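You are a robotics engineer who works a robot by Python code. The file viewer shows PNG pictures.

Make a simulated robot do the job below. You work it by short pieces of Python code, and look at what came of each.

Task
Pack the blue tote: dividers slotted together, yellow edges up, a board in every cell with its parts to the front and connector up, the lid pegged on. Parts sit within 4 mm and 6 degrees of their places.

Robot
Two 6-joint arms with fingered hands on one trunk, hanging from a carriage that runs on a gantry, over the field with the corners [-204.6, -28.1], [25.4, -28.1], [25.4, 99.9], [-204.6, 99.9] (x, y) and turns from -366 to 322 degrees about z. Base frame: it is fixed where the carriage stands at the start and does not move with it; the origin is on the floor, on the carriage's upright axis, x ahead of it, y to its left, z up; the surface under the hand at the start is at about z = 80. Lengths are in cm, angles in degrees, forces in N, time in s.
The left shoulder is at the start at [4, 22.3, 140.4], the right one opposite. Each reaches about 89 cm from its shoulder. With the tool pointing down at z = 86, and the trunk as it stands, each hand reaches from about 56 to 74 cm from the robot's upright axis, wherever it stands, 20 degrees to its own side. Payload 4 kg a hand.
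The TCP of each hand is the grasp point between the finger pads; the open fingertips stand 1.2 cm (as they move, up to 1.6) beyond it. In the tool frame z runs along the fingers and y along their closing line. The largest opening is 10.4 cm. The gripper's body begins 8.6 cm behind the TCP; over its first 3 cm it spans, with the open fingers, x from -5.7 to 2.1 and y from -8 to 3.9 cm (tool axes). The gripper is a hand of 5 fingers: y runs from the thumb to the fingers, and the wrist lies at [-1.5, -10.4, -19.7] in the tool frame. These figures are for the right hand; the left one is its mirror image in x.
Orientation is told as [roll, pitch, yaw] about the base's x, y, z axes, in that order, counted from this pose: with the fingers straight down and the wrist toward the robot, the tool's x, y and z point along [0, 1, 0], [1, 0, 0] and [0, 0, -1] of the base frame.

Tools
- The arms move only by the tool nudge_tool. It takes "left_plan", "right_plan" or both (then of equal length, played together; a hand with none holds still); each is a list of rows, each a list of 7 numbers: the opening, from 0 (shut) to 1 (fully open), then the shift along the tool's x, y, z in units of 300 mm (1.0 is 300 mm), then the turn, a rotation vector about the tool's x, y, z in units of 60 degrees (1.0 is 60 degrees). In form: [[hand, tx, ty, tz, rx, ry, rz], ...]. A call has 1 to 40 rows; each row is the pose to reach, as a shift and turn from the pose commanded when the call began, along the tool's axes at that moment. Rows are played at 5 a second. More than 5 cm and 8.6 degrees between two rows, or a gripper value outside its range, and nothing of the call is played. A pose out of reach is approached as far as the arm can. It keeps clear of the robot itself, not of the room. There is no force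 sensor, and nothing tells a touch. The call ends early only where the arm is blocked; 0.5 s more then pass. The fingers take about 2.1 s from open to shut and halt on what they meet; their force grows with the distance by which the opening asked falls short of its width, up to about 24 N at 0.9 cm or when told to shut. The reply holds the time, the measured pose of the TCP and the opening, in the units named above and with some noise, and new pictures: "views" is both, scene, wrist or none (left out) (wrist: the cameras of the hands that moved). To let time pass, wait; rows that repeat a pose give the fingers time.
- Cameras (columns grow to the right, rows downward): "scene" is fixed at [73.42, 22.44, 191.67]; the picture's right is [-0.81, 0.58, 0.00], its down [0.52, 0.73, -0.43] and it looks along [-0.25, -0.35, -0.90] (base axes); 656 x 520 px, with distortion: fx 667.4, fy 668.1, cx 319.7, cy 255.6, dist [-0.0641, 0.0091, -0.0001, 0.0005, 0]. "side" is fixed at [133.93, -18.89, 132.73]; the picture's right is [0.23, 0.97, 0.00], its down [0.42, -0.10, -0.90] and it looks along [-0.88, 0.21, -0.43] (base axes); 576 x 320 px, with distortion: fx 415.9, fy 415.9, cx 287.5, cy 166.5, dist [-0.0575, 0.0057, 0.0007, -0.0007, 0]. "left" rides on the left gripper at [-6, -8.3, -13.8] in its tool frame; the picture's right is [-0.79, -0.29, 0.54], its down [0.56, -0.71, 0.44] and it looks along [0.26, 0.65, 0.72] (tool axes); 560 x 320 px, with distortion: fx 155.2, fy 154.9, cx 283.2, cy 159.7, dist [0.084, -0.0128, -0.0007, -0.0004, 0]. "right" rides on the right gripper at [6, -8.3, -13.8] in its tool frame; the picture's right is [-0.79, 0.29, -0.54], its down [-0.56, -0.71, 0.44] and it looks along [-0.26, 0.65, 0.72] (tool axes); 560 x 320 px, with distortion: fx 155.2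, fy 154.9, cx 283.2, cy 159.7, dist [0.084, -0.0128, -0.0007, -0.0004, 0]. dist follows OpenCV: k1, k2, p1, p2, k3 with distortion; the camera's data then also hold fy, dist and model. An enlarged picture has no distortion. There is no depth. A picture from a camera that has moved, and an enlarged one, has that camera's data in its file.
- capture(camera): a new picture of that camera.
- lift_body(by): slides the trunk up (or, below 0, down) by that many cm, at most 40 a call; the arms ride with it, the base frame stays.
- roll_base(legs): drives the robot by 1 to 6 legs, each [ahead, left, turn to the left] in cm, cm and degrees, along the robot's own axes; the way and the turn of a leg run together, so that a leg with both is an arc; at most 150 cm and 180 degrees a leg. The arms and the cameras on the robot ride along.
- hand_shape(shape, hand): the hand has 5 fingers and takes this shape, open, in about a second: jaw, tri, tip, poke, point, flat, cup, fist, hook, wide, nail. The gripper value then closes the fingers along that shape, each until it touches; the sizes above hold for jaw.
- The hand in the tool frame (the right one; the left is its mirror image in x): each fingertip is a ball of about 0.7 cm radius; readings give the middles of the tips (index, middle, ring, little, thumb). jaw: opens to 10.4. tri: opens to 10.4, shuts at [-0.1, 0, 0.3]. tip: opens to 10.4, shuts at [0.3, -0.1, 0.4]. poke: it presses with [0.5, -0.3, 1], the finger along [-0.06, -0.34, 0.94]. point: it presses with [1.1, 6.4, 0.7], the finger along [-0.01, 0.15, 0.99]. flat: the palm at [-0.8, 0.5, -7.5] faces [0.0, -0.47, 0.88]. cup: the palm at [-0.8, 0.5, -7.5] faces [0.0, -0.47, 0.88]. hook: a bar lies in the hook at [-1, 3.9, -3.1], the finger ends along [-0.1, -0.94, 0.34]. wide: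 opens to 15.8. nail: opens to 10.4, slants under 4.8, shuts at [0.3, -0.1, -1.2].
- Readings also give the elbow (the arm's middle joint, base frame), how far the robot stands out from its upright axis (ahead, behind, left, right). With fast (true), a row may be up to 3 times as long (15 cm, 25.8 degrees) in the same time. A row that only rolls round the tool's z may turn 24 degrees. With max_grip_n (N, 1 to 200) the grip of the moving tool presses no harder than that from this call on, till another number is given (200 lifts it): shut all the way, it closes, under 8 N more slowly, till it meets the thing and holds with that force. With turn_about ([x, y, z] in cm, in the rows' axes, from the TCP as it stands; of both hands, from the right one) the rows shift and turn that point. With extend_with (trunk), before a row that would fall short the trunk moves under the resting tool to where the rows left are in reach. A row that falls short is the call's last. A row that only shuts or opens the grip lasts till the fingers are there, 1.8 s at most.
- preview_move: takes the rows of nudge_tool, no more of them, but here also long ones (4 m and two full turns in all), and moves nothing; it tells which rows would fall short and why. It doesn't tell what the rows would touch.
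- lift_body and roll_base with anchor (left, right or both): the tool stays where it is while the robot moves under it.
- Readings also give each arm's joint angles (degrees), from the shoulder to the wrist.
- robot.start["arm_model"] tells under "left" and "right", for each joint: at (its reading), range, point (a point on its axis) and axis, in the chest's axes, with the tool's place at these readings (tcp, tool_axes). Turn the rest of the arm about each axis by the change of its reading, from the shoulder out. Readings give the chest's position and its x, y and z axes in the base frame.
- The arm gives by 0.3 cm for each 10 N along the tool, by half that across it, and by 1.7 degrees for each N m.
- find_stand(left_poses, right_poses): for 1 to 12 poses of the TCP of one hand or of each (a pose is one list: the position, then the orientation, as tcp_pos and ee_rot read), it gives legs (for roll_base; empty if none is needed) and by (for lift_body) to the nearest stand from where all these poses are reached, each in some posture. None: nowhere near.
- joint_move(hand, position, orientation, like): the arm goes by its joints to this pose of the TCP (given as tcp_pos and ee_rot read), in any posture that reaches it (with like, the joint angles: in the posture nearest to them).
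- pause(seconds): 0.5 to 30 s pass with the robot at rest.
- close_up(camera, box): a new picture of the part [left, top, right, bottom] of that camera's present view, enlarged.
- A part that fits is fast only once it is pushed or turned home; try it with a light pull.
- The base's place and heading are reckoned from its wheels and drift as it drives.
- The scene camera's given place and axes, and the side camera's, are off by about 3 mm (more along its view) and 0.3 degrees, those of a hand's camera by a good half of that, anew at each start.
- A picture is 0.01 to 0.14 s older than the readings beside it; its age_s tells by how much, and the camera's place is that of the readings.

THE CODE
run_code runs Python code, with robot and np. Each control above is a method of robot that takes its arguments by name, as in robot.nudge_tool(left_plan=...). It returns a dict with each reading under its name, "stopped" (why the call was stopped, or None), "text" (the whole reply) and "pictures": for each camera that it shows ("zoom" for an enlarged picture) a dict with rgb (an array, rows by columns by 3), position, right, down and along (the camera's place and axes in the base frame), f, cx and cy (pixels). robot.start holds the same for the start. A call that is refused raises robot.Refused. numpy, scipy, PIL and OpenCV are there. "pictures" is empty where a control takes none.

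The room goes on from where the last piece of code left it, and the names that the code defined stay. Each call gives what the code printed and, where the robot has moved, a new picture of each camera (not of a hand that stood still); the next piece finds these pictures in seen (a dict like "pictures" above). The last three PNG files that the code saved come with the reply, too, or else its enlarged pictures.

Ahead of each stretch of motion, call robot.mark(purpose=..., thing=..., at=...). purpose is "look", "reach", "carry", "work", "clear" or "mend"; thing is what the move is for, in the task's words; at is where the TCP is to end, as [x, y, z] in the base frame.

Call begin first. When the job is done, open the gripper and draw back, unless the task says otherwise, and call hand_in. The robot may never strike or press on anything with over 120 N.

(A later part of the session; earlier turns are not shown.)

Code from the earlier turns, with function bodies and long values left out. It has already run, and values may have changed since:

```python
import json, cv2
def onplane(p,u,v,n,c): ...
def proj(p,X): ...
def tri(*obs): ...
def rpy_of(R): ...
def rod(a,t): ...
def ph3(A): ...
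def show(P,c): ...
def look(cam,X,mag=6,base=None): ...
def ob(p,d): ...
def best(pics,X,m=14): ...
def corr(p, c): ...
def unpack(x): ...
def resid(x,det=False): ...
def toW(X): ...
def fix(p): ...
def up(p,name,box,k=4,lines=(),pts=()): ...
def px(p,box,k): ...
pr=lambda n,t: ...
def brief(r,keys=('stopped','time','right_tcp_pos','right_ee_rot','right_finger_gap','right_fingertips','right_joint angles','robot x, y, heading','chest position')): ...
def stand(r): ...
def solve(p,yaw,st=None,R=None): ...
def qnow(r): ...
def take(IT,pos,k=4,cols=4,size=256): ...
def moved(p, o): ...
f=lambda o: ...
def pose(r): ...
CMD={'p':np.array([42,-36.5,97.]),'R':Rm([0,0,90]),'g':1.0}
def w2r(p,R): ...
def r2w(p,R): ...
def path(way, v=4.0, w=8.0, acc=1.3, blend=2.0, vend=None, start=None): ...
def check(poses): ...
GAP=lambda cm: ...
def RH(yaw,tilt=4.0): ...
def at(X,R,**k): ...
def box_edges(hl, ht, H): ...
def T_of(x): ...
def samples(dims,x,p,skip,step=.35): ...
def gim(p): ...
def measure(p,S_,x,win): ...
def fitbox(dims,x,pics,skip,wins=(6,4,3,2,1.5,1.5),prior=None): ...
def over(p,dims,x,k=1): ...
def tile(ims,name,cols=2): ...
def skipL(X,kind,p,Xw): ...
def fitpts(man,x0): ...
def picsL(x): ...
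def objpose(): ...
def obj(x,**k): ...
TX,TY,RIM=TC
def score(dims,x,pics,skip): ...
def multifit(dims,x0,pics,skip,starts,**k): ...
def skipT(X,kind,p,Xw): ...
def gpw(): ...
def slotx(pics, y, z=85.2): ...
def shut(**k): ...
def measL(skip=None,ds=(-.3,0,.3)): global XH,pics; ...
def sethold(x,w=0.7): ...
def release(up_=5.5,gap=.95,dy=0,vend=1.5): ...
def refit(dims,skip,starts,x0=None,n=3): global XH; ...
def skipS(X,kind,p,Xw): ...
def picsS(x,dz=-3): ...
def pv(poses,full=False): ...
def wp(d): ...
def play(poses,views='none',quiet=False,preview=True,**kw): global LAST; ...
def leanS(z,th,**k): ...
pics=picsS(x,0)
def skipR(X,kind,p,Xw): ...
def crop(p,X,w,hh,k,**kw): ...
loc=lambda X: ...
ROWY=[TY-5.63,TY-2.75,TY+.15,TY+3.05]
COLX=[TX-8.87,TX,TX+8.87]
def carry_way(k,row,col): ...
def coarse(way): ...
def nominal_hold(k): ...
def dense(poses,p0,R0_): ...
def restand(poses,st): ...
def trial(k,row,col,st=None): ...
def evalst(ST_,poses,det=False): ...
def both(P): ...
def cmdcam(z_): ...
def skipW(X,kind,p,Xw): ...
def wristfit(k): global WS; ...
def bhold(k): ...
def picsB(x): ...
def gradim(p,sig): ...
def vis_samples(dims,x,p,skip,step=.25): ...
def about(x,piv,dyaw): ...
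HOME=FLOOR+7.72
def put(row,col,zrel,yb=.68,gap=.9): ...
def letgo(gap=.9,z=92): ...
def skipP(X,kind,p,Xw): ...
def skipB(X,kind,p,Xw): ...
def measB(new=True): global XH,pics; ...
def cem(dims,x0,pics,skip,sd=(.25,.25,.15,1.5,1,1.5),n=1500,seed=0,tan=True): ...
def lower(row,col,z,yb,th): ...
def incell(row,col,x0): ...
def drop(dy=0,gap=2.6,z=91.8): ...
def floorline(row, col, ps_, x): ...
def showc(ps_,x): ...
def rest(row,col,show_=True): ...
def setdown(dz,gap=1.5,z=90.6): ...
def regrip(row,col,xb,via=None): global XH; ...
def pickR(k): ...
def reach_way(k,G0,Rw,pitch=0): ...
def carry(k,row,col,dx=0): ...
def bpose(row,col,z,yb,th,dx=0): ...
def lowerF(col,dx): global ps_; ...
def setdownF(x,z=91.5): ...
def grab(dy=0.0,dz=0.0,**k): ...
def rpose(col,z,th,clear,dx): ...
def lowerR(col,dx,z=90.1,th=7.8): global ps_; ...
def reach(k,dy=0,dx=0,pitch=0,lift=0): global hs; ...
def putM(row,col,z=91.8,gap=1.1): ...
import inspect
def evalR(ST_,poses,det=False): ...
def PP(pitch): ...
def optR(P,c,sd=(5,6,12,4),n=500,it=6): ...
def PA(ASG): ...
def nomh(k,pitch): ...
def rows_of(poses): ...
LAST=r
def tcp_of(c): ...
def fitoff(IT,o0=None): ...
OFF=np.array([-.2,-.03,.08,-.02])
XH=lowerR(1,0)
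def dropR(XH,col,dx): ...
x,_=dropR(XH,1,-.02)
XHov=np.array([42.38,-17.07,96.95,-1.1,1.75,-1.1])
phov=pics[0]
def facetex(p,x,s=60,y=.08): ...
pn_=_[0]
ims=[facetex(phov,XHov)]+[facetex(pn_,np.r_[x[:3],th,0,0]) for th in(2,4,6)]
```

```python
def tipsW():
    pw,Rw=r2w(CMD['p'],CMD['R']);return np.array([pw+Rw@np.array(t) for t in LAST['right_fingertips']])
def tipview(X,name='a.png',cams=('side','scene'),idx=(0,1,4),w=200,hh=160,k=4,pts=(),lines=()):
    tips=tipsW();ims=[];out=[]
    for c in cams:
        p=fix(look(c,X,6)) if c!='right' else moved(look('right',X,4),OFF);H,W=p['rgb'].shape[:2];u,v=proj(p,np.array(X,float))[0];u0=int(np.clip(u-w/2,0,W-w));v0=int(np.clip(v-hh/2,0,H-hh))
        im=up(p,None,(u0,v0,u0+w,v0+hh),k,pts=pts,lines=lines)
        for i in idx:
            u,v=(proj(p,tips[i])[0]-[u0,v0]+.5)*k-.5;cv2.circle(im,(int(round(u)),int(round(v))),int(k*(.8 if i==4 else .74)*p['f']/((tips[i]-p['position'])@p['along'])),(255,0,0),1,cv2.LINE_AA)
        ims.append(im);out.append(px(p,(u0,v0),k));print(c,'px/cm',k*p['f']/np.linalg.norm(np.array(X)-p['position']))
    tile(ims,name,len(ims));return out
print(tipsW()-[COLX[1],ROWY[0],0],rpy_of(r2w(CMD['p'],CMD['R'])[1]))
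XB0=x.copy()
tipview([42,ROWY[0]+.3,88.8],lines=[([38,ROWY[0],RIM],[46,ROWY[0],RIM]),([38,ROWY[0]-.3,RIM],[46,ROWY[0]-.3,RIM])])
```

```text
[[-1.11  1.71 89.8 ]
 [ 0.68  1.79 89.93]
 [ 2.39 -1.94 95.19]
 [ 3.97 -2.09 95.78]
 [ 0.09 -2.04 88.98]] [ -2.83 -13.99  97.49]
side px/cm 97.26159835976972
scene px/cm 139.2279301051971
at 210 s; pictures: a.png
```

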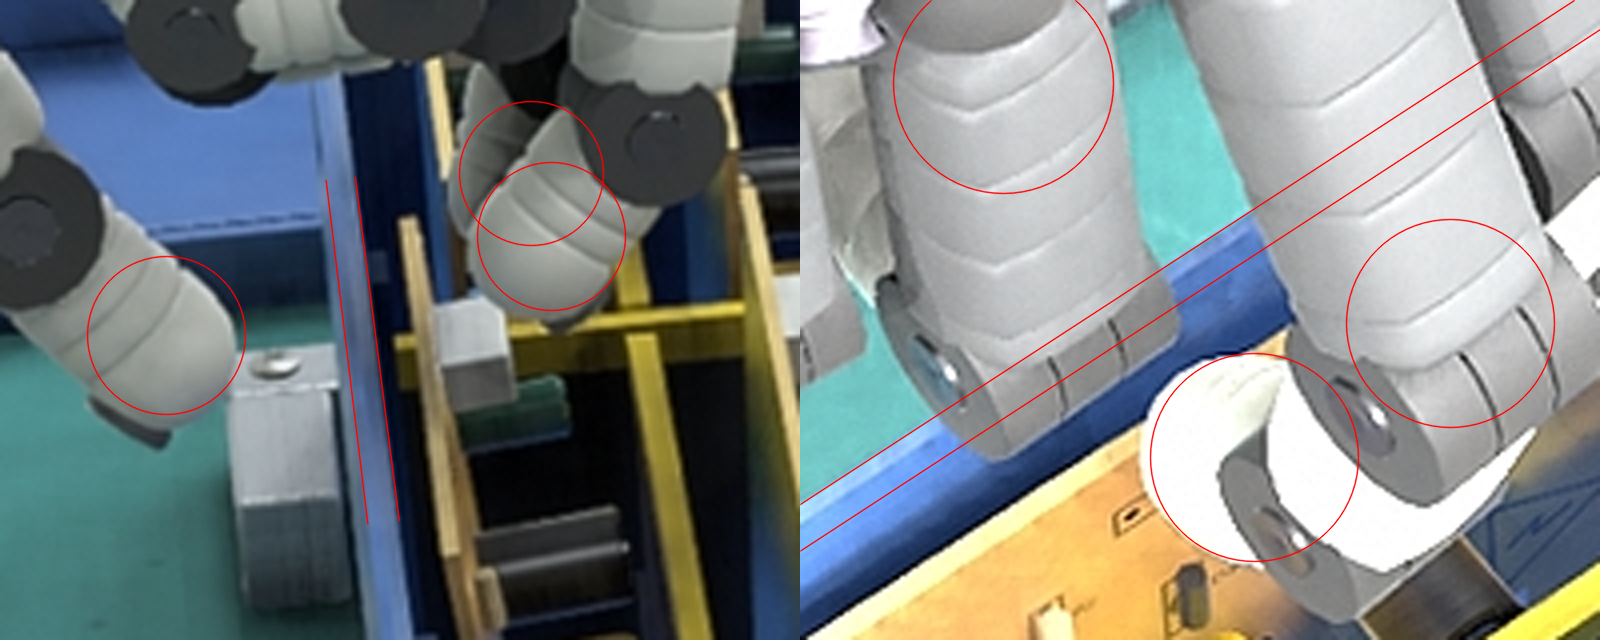

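```python
pw,Rw=r2w(CMD['p'],CMD['R']);tl=np.array(LAST['right_fingertips']);mid=(tl[0]+tl[1])/2
R1=rod([0,1,0],np.radians(3.5))@rod([0,0,1],np.radians(-2.5))@Rw
bias=np.array([0,-.09,-.07])
def tipat(y,z,**k): return dict(p=np.array([COLX[1]-.1,ROWY[0]+y,z])-bias-R1@mid,R=R1,**k)
robot.mark(purpose='mend',thing='board',at=[*tipat(.8,88.8)['p']])
r=play(path([tipat(.8,89.25),tipat(.78,88.8,v=.4)],v=1,blend=.2))
print(tipsW()-[COLX[1],ROWY[0],0],r['right_fingertips'])
tipview([42,ROWY[0]+.3,88.8],lines=[([38,ROWY[0]+.49,88.12],[46,ROWY[0]+.49,88.12])])
```

```text
t 211.1 rows 3 W [ 41.93 -18.94  88.7 ] err [ 0.07 -0.03 -0.08] [-0.06 -0.07 -0.05] gap 2.29 q [-48.  32. 106.  95. -37. -98.]
[[-1.    0.87 88.86]
 [ 0.8   0.87 88.88]
 [ 2.66 -2.94 94.04]
 [ 4.26 -3.16 94.53]
 [-0.02 -2.93 87.98]] [[0.73, 1.98, 0.43], [-1.06, 1.86, 0.36], [-2.56, -0.68, -5.63], [-4.14, -0.88, -6.21], [0.03, -1.98, 0.32]]
side px/cm 97.26159835976972
scene px/cm 139.2279301051971
at 211 s; pictures: scene, right, side, a.png
```

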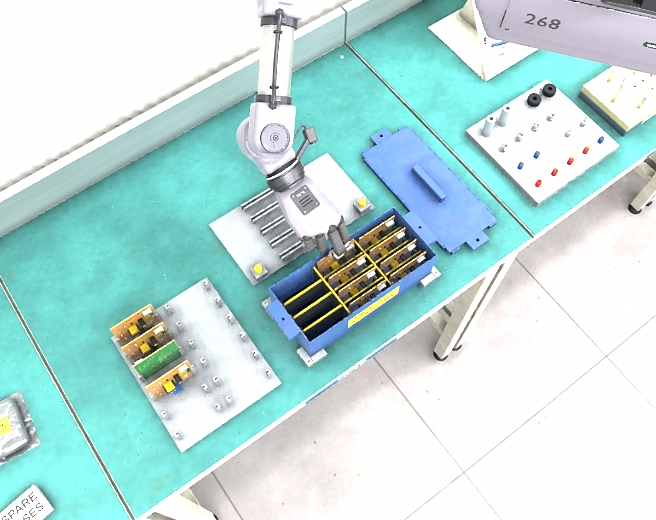

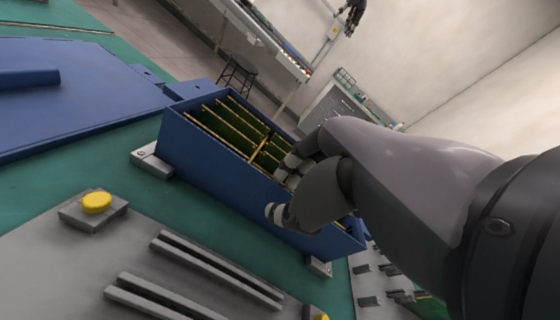

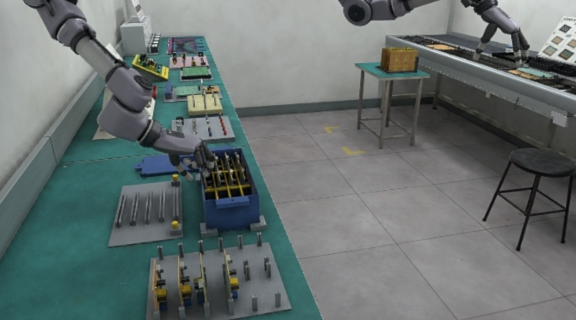

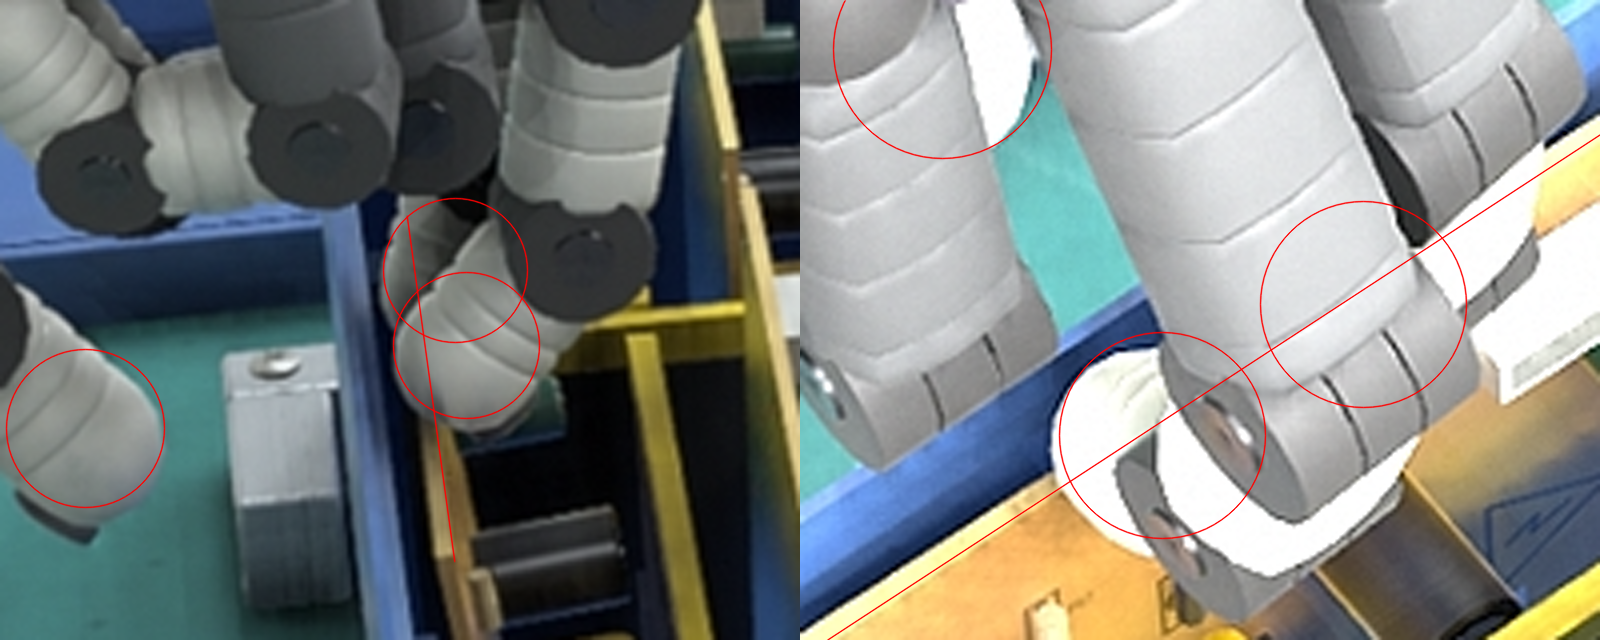

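```python
bias=np.array([0.05,-.01,-.07])
r=play([(*w2r(d['p'],d['R']),CMD['g']) for d in [tipat(.84,89.05),tipat(.73,89.05),tipat(.73,88.88),tipat(.73,88.74),tipat(.85,88.72),tipat(1.0,88.72),tipat(1.15,88.72)]])
print(tipsW()-[COLX[1],ROWY[0],0],r['right_fingertips'])
tipview([42,ROWY[0]+.3,88.8],lines=[([38,ROWY[0]+.49,88.12],[46,ROWY[0]+.49,88.12])])
```

```text
t 212.8 rows 7 W [ 41.63 -18.54  88.59] err [-0.18  0.08 -0.11] [-0.07  0.02 -0.12] gap 2.28 q [-48.  32. 106.  94. -37. -97.]
[[-1.05  1.16 88.78]
 [ 0.75  1.16 88.8 ]
 [ 2.61 -2.65 93.96]
 [ 4.21 -2.87 94.45]
 [-0.07 -2.64 87.9 ]] [[0.73, 1.98, 0.43], [-1.06, 1.86, 0.36], [-2.56, -0.68, -5.63], [-4.14, -0.88, -6.21], [0.03, -1.98, 0.32]]
side px/cm 97.26159835976972
scene px/cm 139.2279301051971
at 213 s; pictures: scene, right, side, a.png
```

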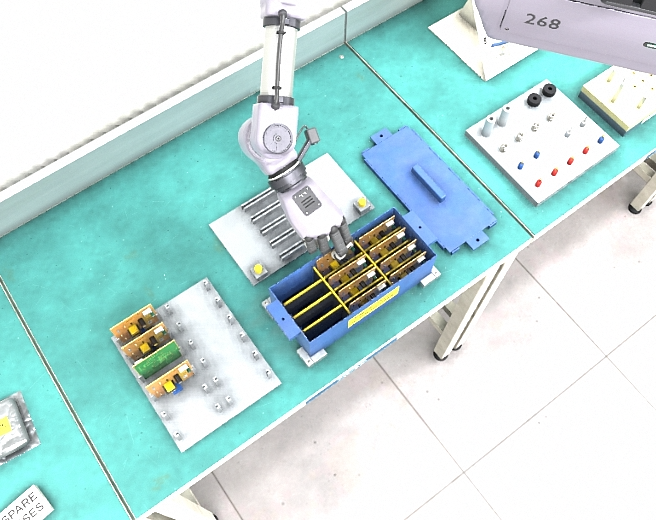

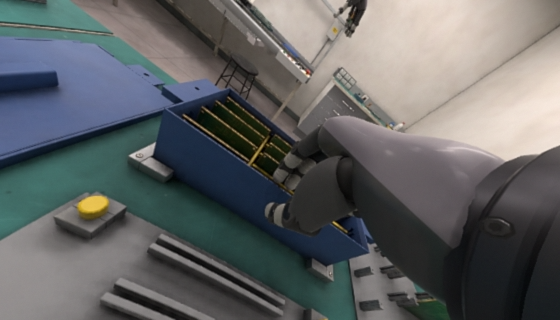

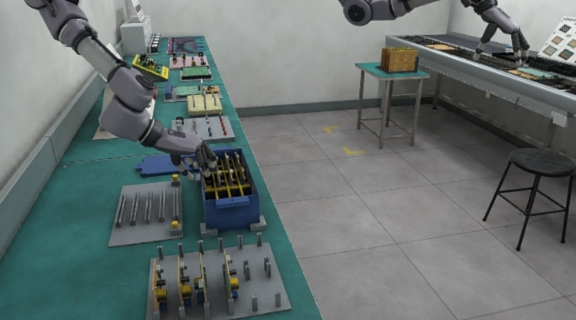

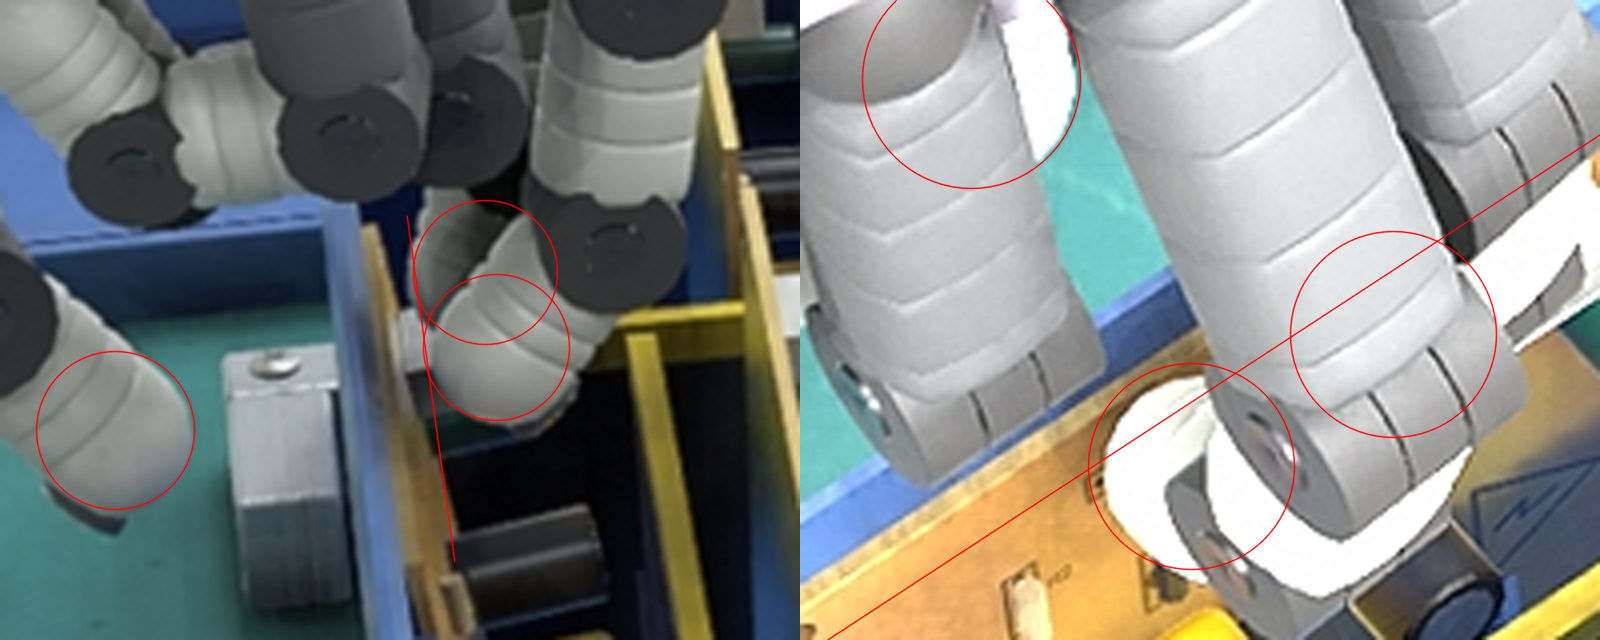

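```python
XB2=np.array([COLX[1]+.14,ROWY[2]+1.11,HOME-.07,-3.35,0,-.25])
t,R=T_of(XB2);Xc=t+R@[-2.5,.4,-.8]
def boxlines(x,lo,hi):
    t,R=T_of(np.array(x,float));c=lambda i,j,k:t+R@np.array([(lo,hi)[i][0],(lo,hi)[j][1],(lo,hi)[k][2]])
    return [(c(0,j,k),c(1,j,k)) for j in(0,1) for k in(0,1)]+[(c(i,0,k),c(i,1,k)) for i in(0,1) for k in(0,1)]+[(c(i,j,0),c(i,j,1)) for i in(0,1) for j in(0,1)]
pz=[fix(look(c,Xc,6)) for c in('side','scene')]
cr=[crop(p,Xc,130,110,6,lines=boxlines(XB2,[-3.91,-.08,-1],[3.91,.08,0])[1:4:2]) for p in pz];tile([c[0] for c in cr],'a.png')
Xc0=np.array([COLX[1]-2.5,ROWY[0]+.6,87.5]);pz0=[fix(look(c,Xc0,6)) for c in('side','scene')]
cr0=[crop(p,Xc0,130,110,6) for p in pz0];tile([c[0] for c in cr0],'b.png')
```

```text
at 213 s; pictures: a.png, b.png
```

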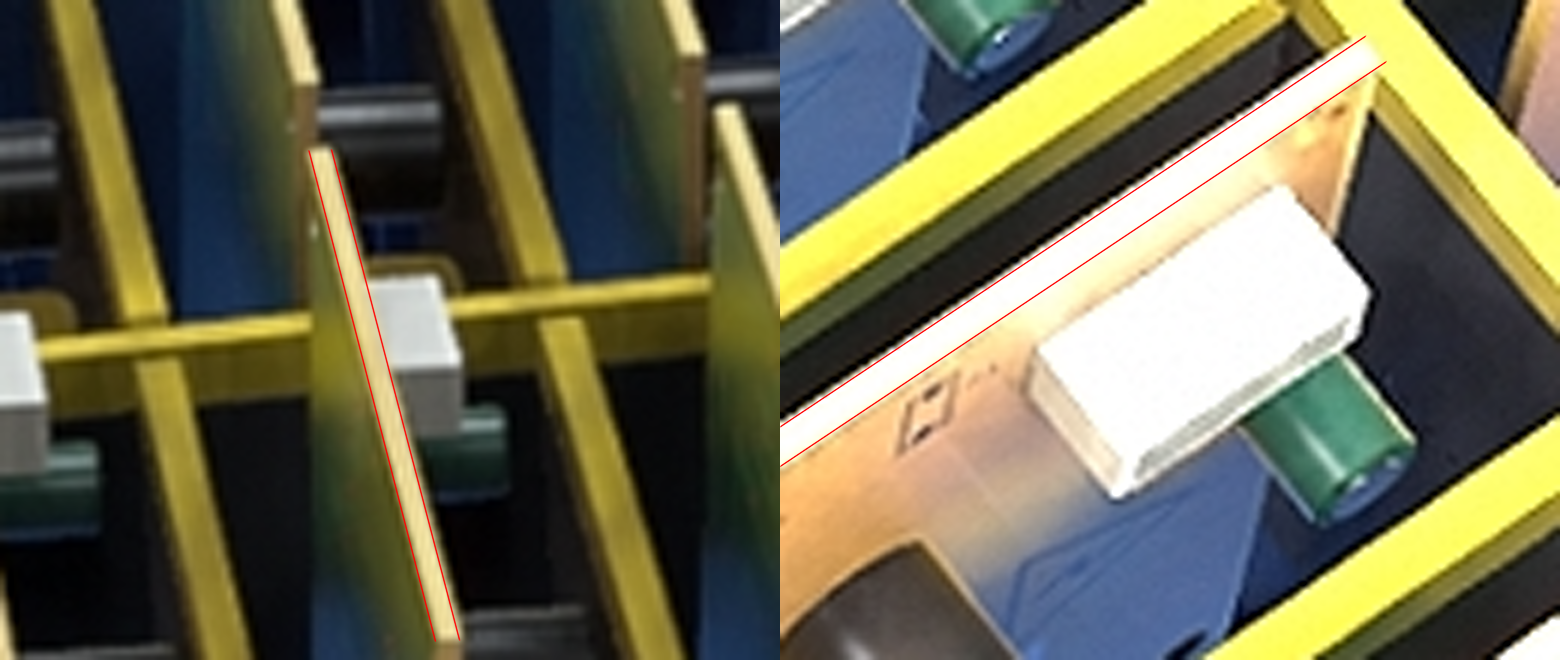

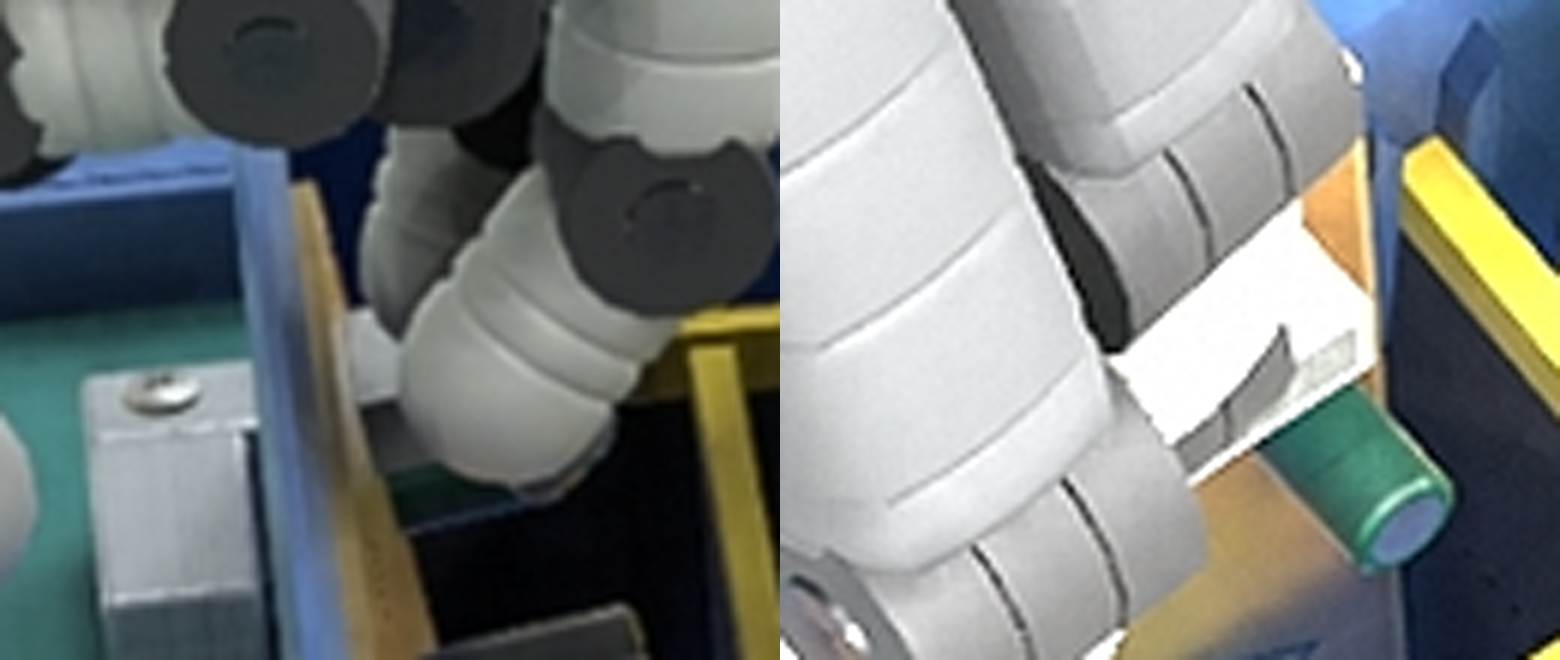

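```python
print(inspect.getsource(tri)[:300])
fs,fc=cr[0][1],cr[1][1];t,R=T_of(XB2)
for nm,a,b in[('far front top',(439,276),(1370-780,290)),('near front top',(461,369),(1128-780,458)),('near front bot',(461,430),(1116-780,498))]:
    X,e=tri(fs(*a),fc(*b));print(nm,R.T@(X-t),e)
def onboard(f,u,v,x,y=.08):
    t,R=T_of(x);n=R[:,1];return R.T@(onplane(*f(u,v),n,n@t+y)-t)
print(onboard(fc,1037-780,350,XB2),onboard(fc,1280-780,185,XB2))
x,ps0=rest(0,1)
ims=[facetex(phov,XHov)]+[facetex(ps0[0],np.r_[COLX[1],ROWY[0]+.09,88.1,th,0,0]) for th in(7,8.5,10)]
for im in ims:
    for z in range(8): im[int((.2+z)*60),:40]=(255,0,0)
tile(ims,'a.png',4)
```

```text
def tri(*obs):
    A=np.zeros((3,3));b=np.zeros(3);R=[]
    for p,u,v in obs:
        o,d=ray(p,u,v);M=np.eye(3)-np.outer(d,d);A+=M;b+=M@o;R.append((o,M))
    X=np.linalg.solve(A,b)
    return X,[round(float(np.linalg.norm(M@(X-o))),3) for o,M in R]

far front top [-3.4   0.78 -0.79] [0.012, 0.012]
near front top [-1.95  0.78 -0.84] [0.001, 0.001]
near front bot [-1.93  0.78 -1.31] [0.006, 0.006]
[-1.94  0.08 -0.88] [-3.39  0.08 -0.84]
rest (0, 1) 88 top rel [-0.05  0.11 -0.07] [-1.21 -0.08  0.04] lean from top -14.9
at 213 s; pictures: a.png
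```

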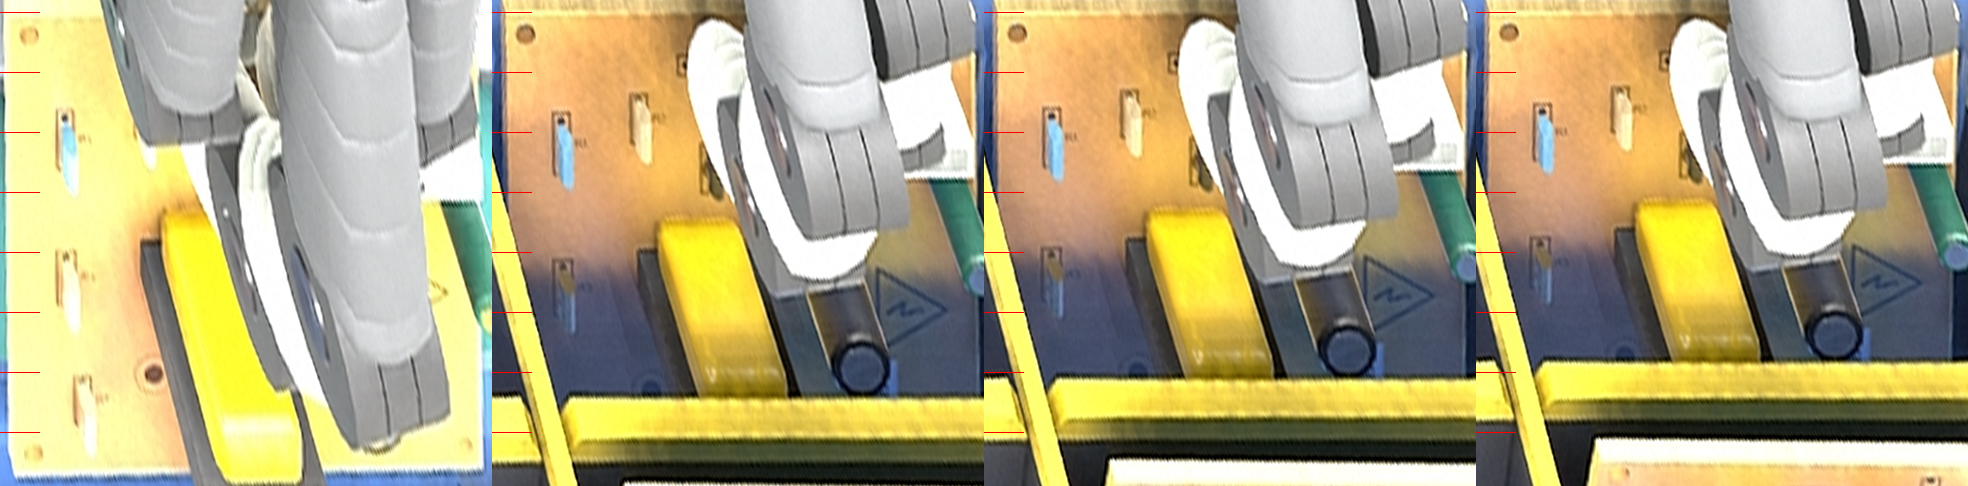

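```python
RPt=RH(92,-11);PT=np.array([1.1,6.4,.7])
def ptat(x,y,z,**k): return dict(p=np.array([COLX[1]+x,ROWY[0]+y,z])-RPt@PT,R=RPt,**k)
G0,Rw=gpw()
way=[at(G0+[0,0,2.2],Rw,v=1.5),ptat(.8,1.45,91.2)]
ps=path(way,v=2.5,blend=1);print(len(ps),check(ps+path([ptat(.8,1.45,85)],start=dict(p=ps[-1][0],R=ps[-1][1],g=.2))))
robot.mark(purpose='mend',thing='board',at=[*ptat(.8,1.45,85.1)['p']])
r=play(ps);r=robot.hand_shape(shape='point',hand='right');LAST=r;CMD['g']=1.0
print(r['right_fingertips'],r['right_finger_gap']);print(tipsW()-[COLX[1],ROWY[0],0])
tipview([43,ROWY[0]-1,92.5],idx=range(5),w=380,hh=300,k=2)
```

```text
6 (11.8, 3, [-54.0, 31.0, 121.0, 54.0, -40.0, -60.0])
t 214.5 rows 6 W [ 44.21 -22.58  92.91] err [ 0.11 -0.11 -0.2 ] [ 0.1   0.1  -0.34] gap 2.28 q [-53.  28. 123.  39. -48. -49.]
[[1.27, 6.52, -0.11], [-1.02, -0.78, -5.14], [-2.52, -1.02, -5.98], [-4.19, -1.2, -6.15], [1.97, 3.3, -2.77]] 0.01
[[ 0.62  1.72 91.97]
 [ 3.13 -4.41 98.3 ]
 [ 4.63 -4.43 99.17]
 [ 6.3  -4.51 99.37]
 [ 0.01 -0.96 95.2 ]]
side px/cm 49.79902617321718
scene px/cm 71.48102191792582
at 216 s; pictures: scene, right, side, a.png
```

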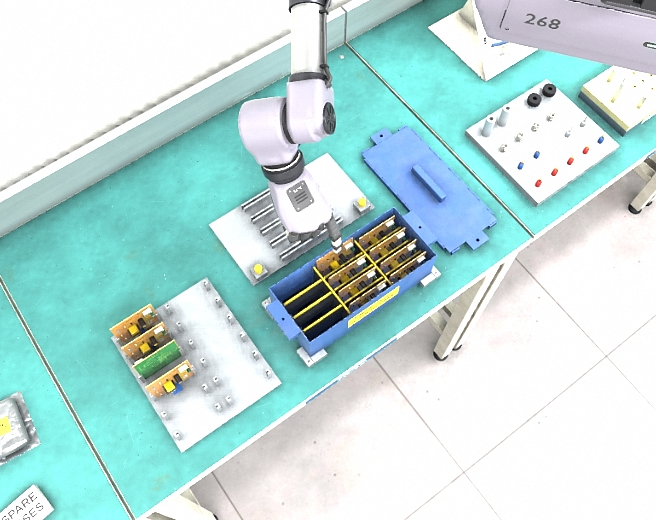

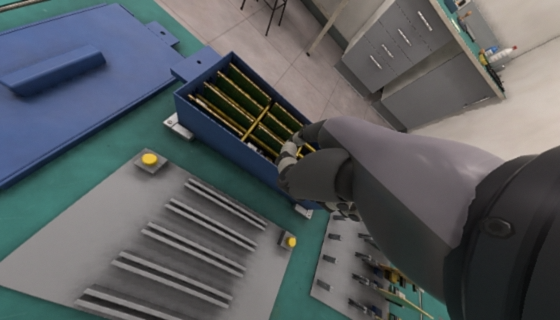

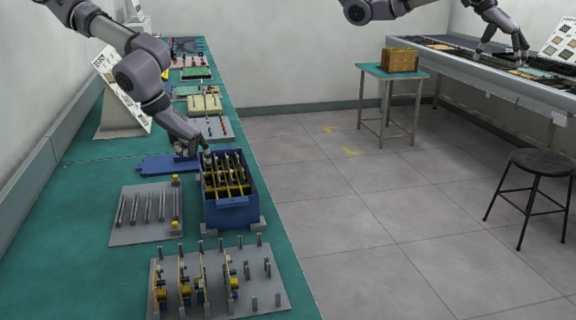

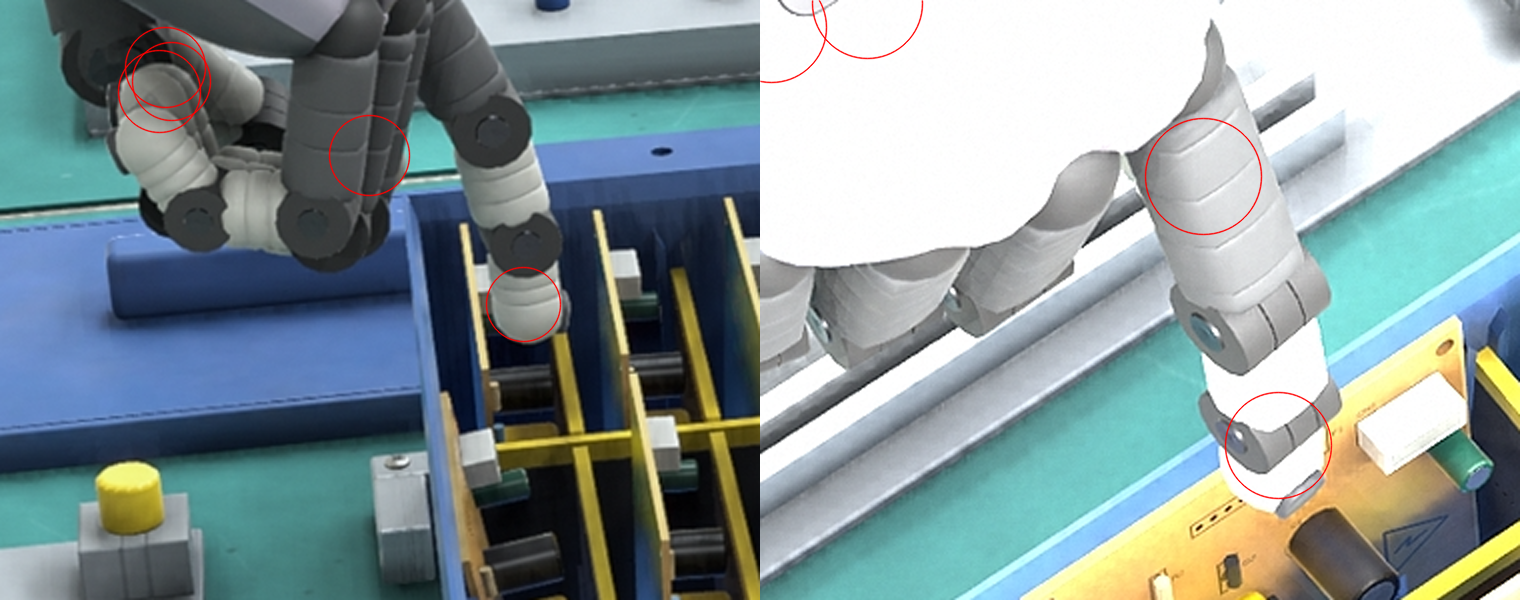

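```python
PT=np.array(LAST['right_fingertips'][0])
r=play(path([ptat(.72,1.42,89.5),ptat(.72,1.38,86.0,v=1.2)],v=2,blend=.4))
print(tipsW()-[COLX[1],ROWY[0],0],r['right_fingertips'])
XL=np.array([COLX[1]-.05,ROWY[0]+.09,88.11,8.4,0,0])
fv=tipview([42.7,ROWY[0]+1.3,86.3],idx=(0,4),lines=boxlines(XL,[.2,.08,-4.9],[1.38,1.74,-3.27]))
```

```text
t 217.6 rows 5 W [ 44.29 -22.91  87.04] err [ 0.09 -0.1  -0.1 ] [-0.01  0.2  -0.26] gap 9.61 q [-46.  22. 111.  42. -47. -60.]
[[ 0.97  1.16 85.93]
 [ 3.15 -4.52 92.81]
 [ 4.84 -4.64 93.5 ]
 [ 6.43 -4.71 93.93]
 [ 0.35 -1.45 89.16]] [[1.03, 6.31, 0.0], [-0.95, -0.65, -5.65], [-2.64, -0.96, -6.3], [-4.22, -1.16, -6.7], [1.74, 3.15, -2.67]]
side px/cm 96.86483797450273
scene px/cm 137.03978275936186
at 218 s; pictures: scene, right, side, a.png
```

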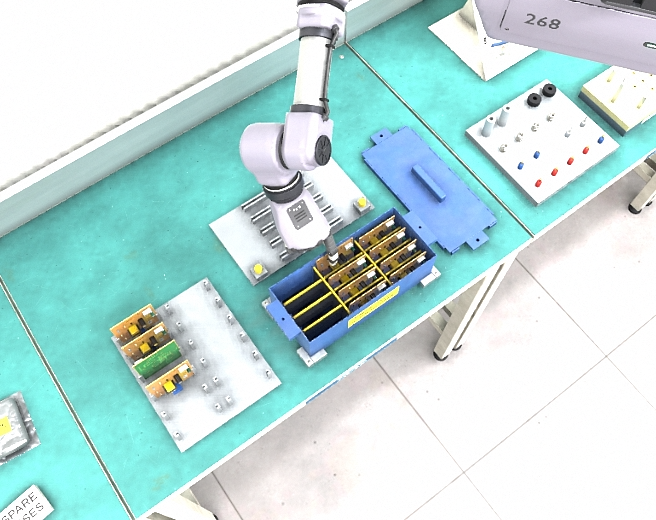

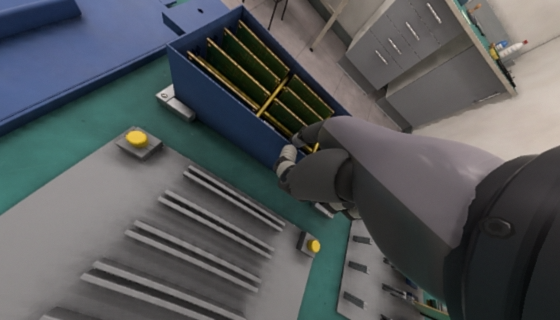

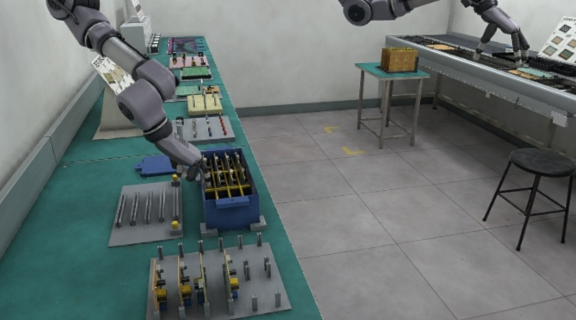

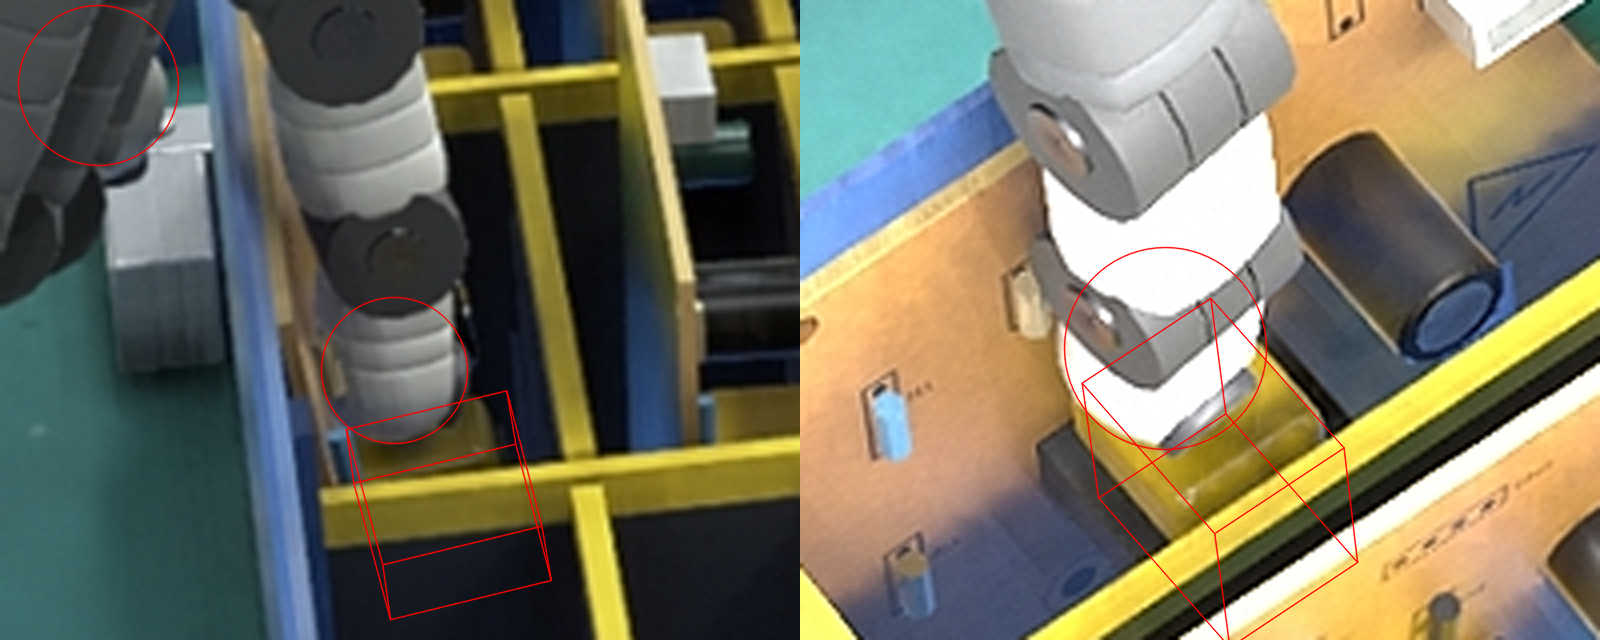

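```python
PT=np.array(LAST['right_fingertips'][0])
r=play([(*w2r(d['p'],d['R']),CMD['g']) for d in [ptat(.8,1.3,85.85),ptat(.8,1.33,85.55),ptat(.8,1.45,85.5),ptat(.8,1.6,85.48),ptat(.8,1.75,85.46)]])
print(tipsW()-[COLX[1],ROWY[0],0],r['right_fingertips'])
fv=tipview([42.7,ROWY[0]+1.3,86.3],idx=(0,4),lines=boxlines(XL,[.2,.08,-4.9],[1.38,1.74,-3.27])+boxlines(XL,[-3.91,-.08,-1],[3.91,.08,0])[1:4:2])
```

```text
t 219.1 rows 5 W [ 44.09 -22.28  86.75] err [ 0.06 -0.06  0.09] [ 0.49  0.21 -0.26] gap 0.0 q [-46.  21. 110.  42. -48. -61.]
[[ 0.8   1.75 85.46]
 [ 2.98 -3.93 92.33]
 [ 4.67 -4.05 93.03]
 [ 6.26 -4.12 93.46]
 [ 0.18 -0.87 88.68]] [[1.03, 6.31, 0.0], [-0.95, -0.65, -5.65], [-2.64, -0.96, -6.3], [-4.22, -1.16, -6.7], [1.74, 3.15, -2.67]]
side px/cm 96.86483797450273
scene px/cm 137.03978275936186
at 219 s; pictures: scene, right, side, a.png
```

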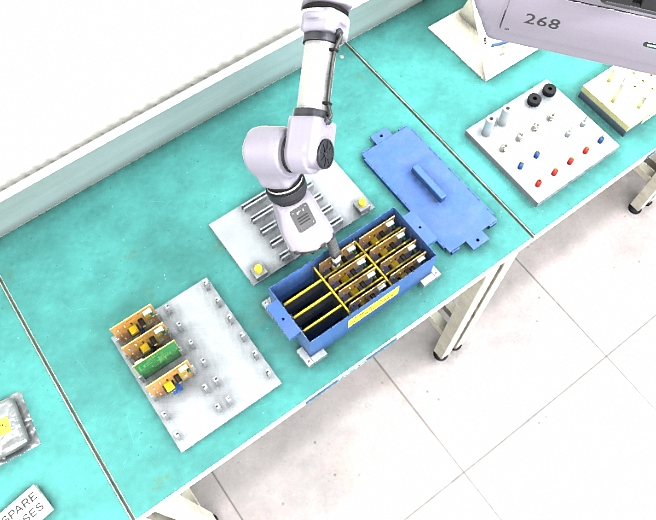

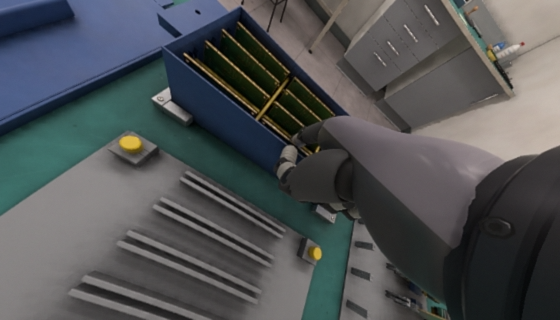

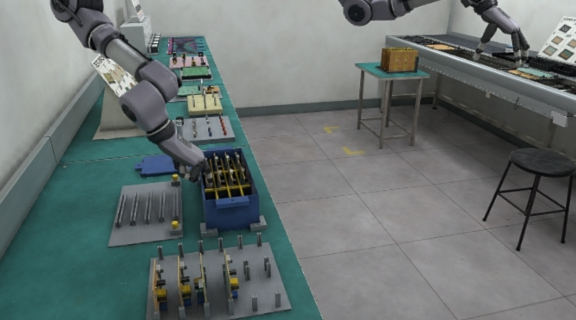

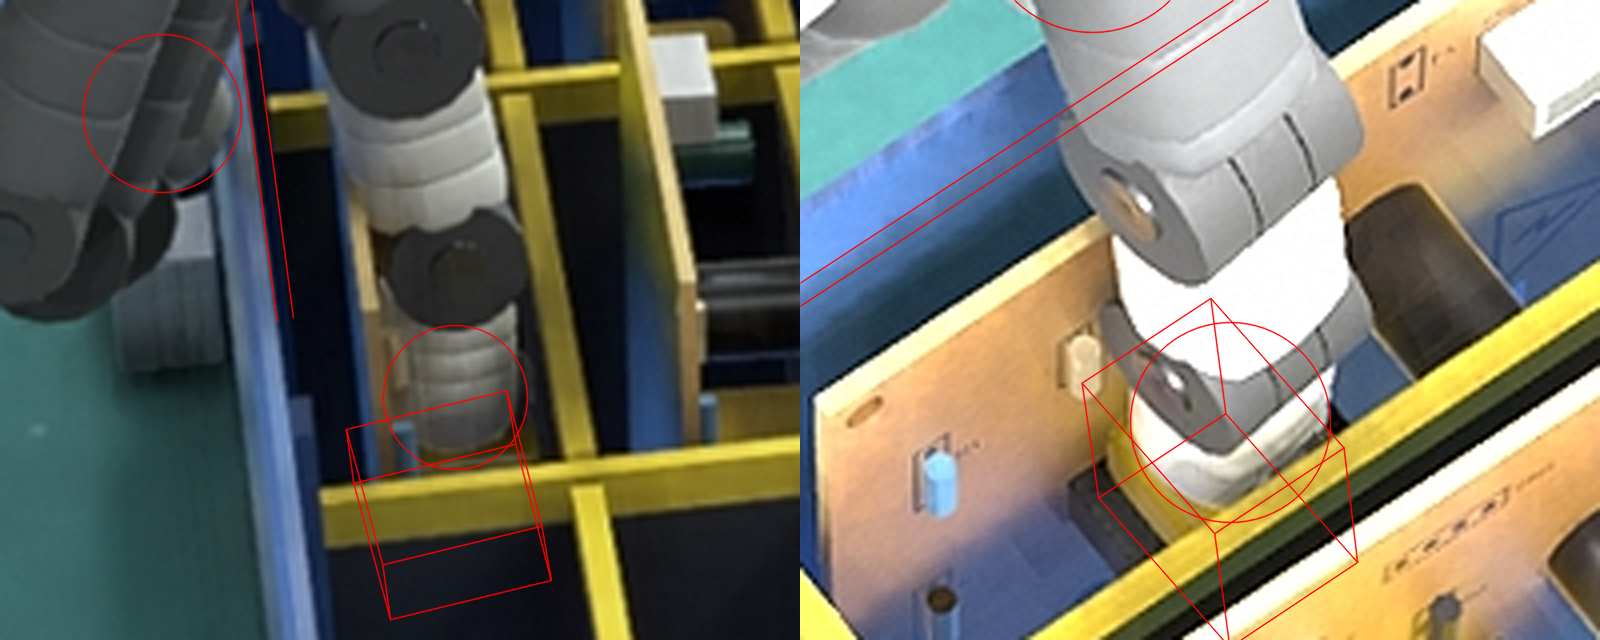

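```python
robot.mark(purpose='clear',thing='board',at=[*ptat(.8,1.85,92.5)['p']])
r=play(path([ptat(.8,1.8,86.2,v=.7),ptat(.8,1.9,88.5,v=1.5),ptat(.8,1.9,92.3)],v=2.5,blend=.2))
r=robot.hand_shape(shape='tri',hand='right');LAST=r;CMD['g']=1.0
x,ps0=rest(0,1)
def leanview(p,x,ths,name='b.png'):
    ims=[facetex(phov,XHov)]+[facetex(p,np.r_[x[:3],th,0,x[5]]) for th in ths]
    for im in ims:
        for z in range(8): im[int((.2+z)*60),:40]=(255,0,0)
    tile(ims,name,len(ims))
leanview(ps0[0],x,(-2,0,2))
```

```text
t 220.7 rows 5 W [ 43.94 -22.08  93.25] err [-0.09 -0.01 -0.25] [ 0.    0.   -0.12] gap 0.0 q [-53.  27. 124.  38. -50. -48.]
rest (0, 1) 127 top rel [-0.03  0.91 -0.08] [-0.18 -0.15  0.1 ] lean from top -0.8
at 222 s; pictures: scene, right, side, a.png, b.png
```

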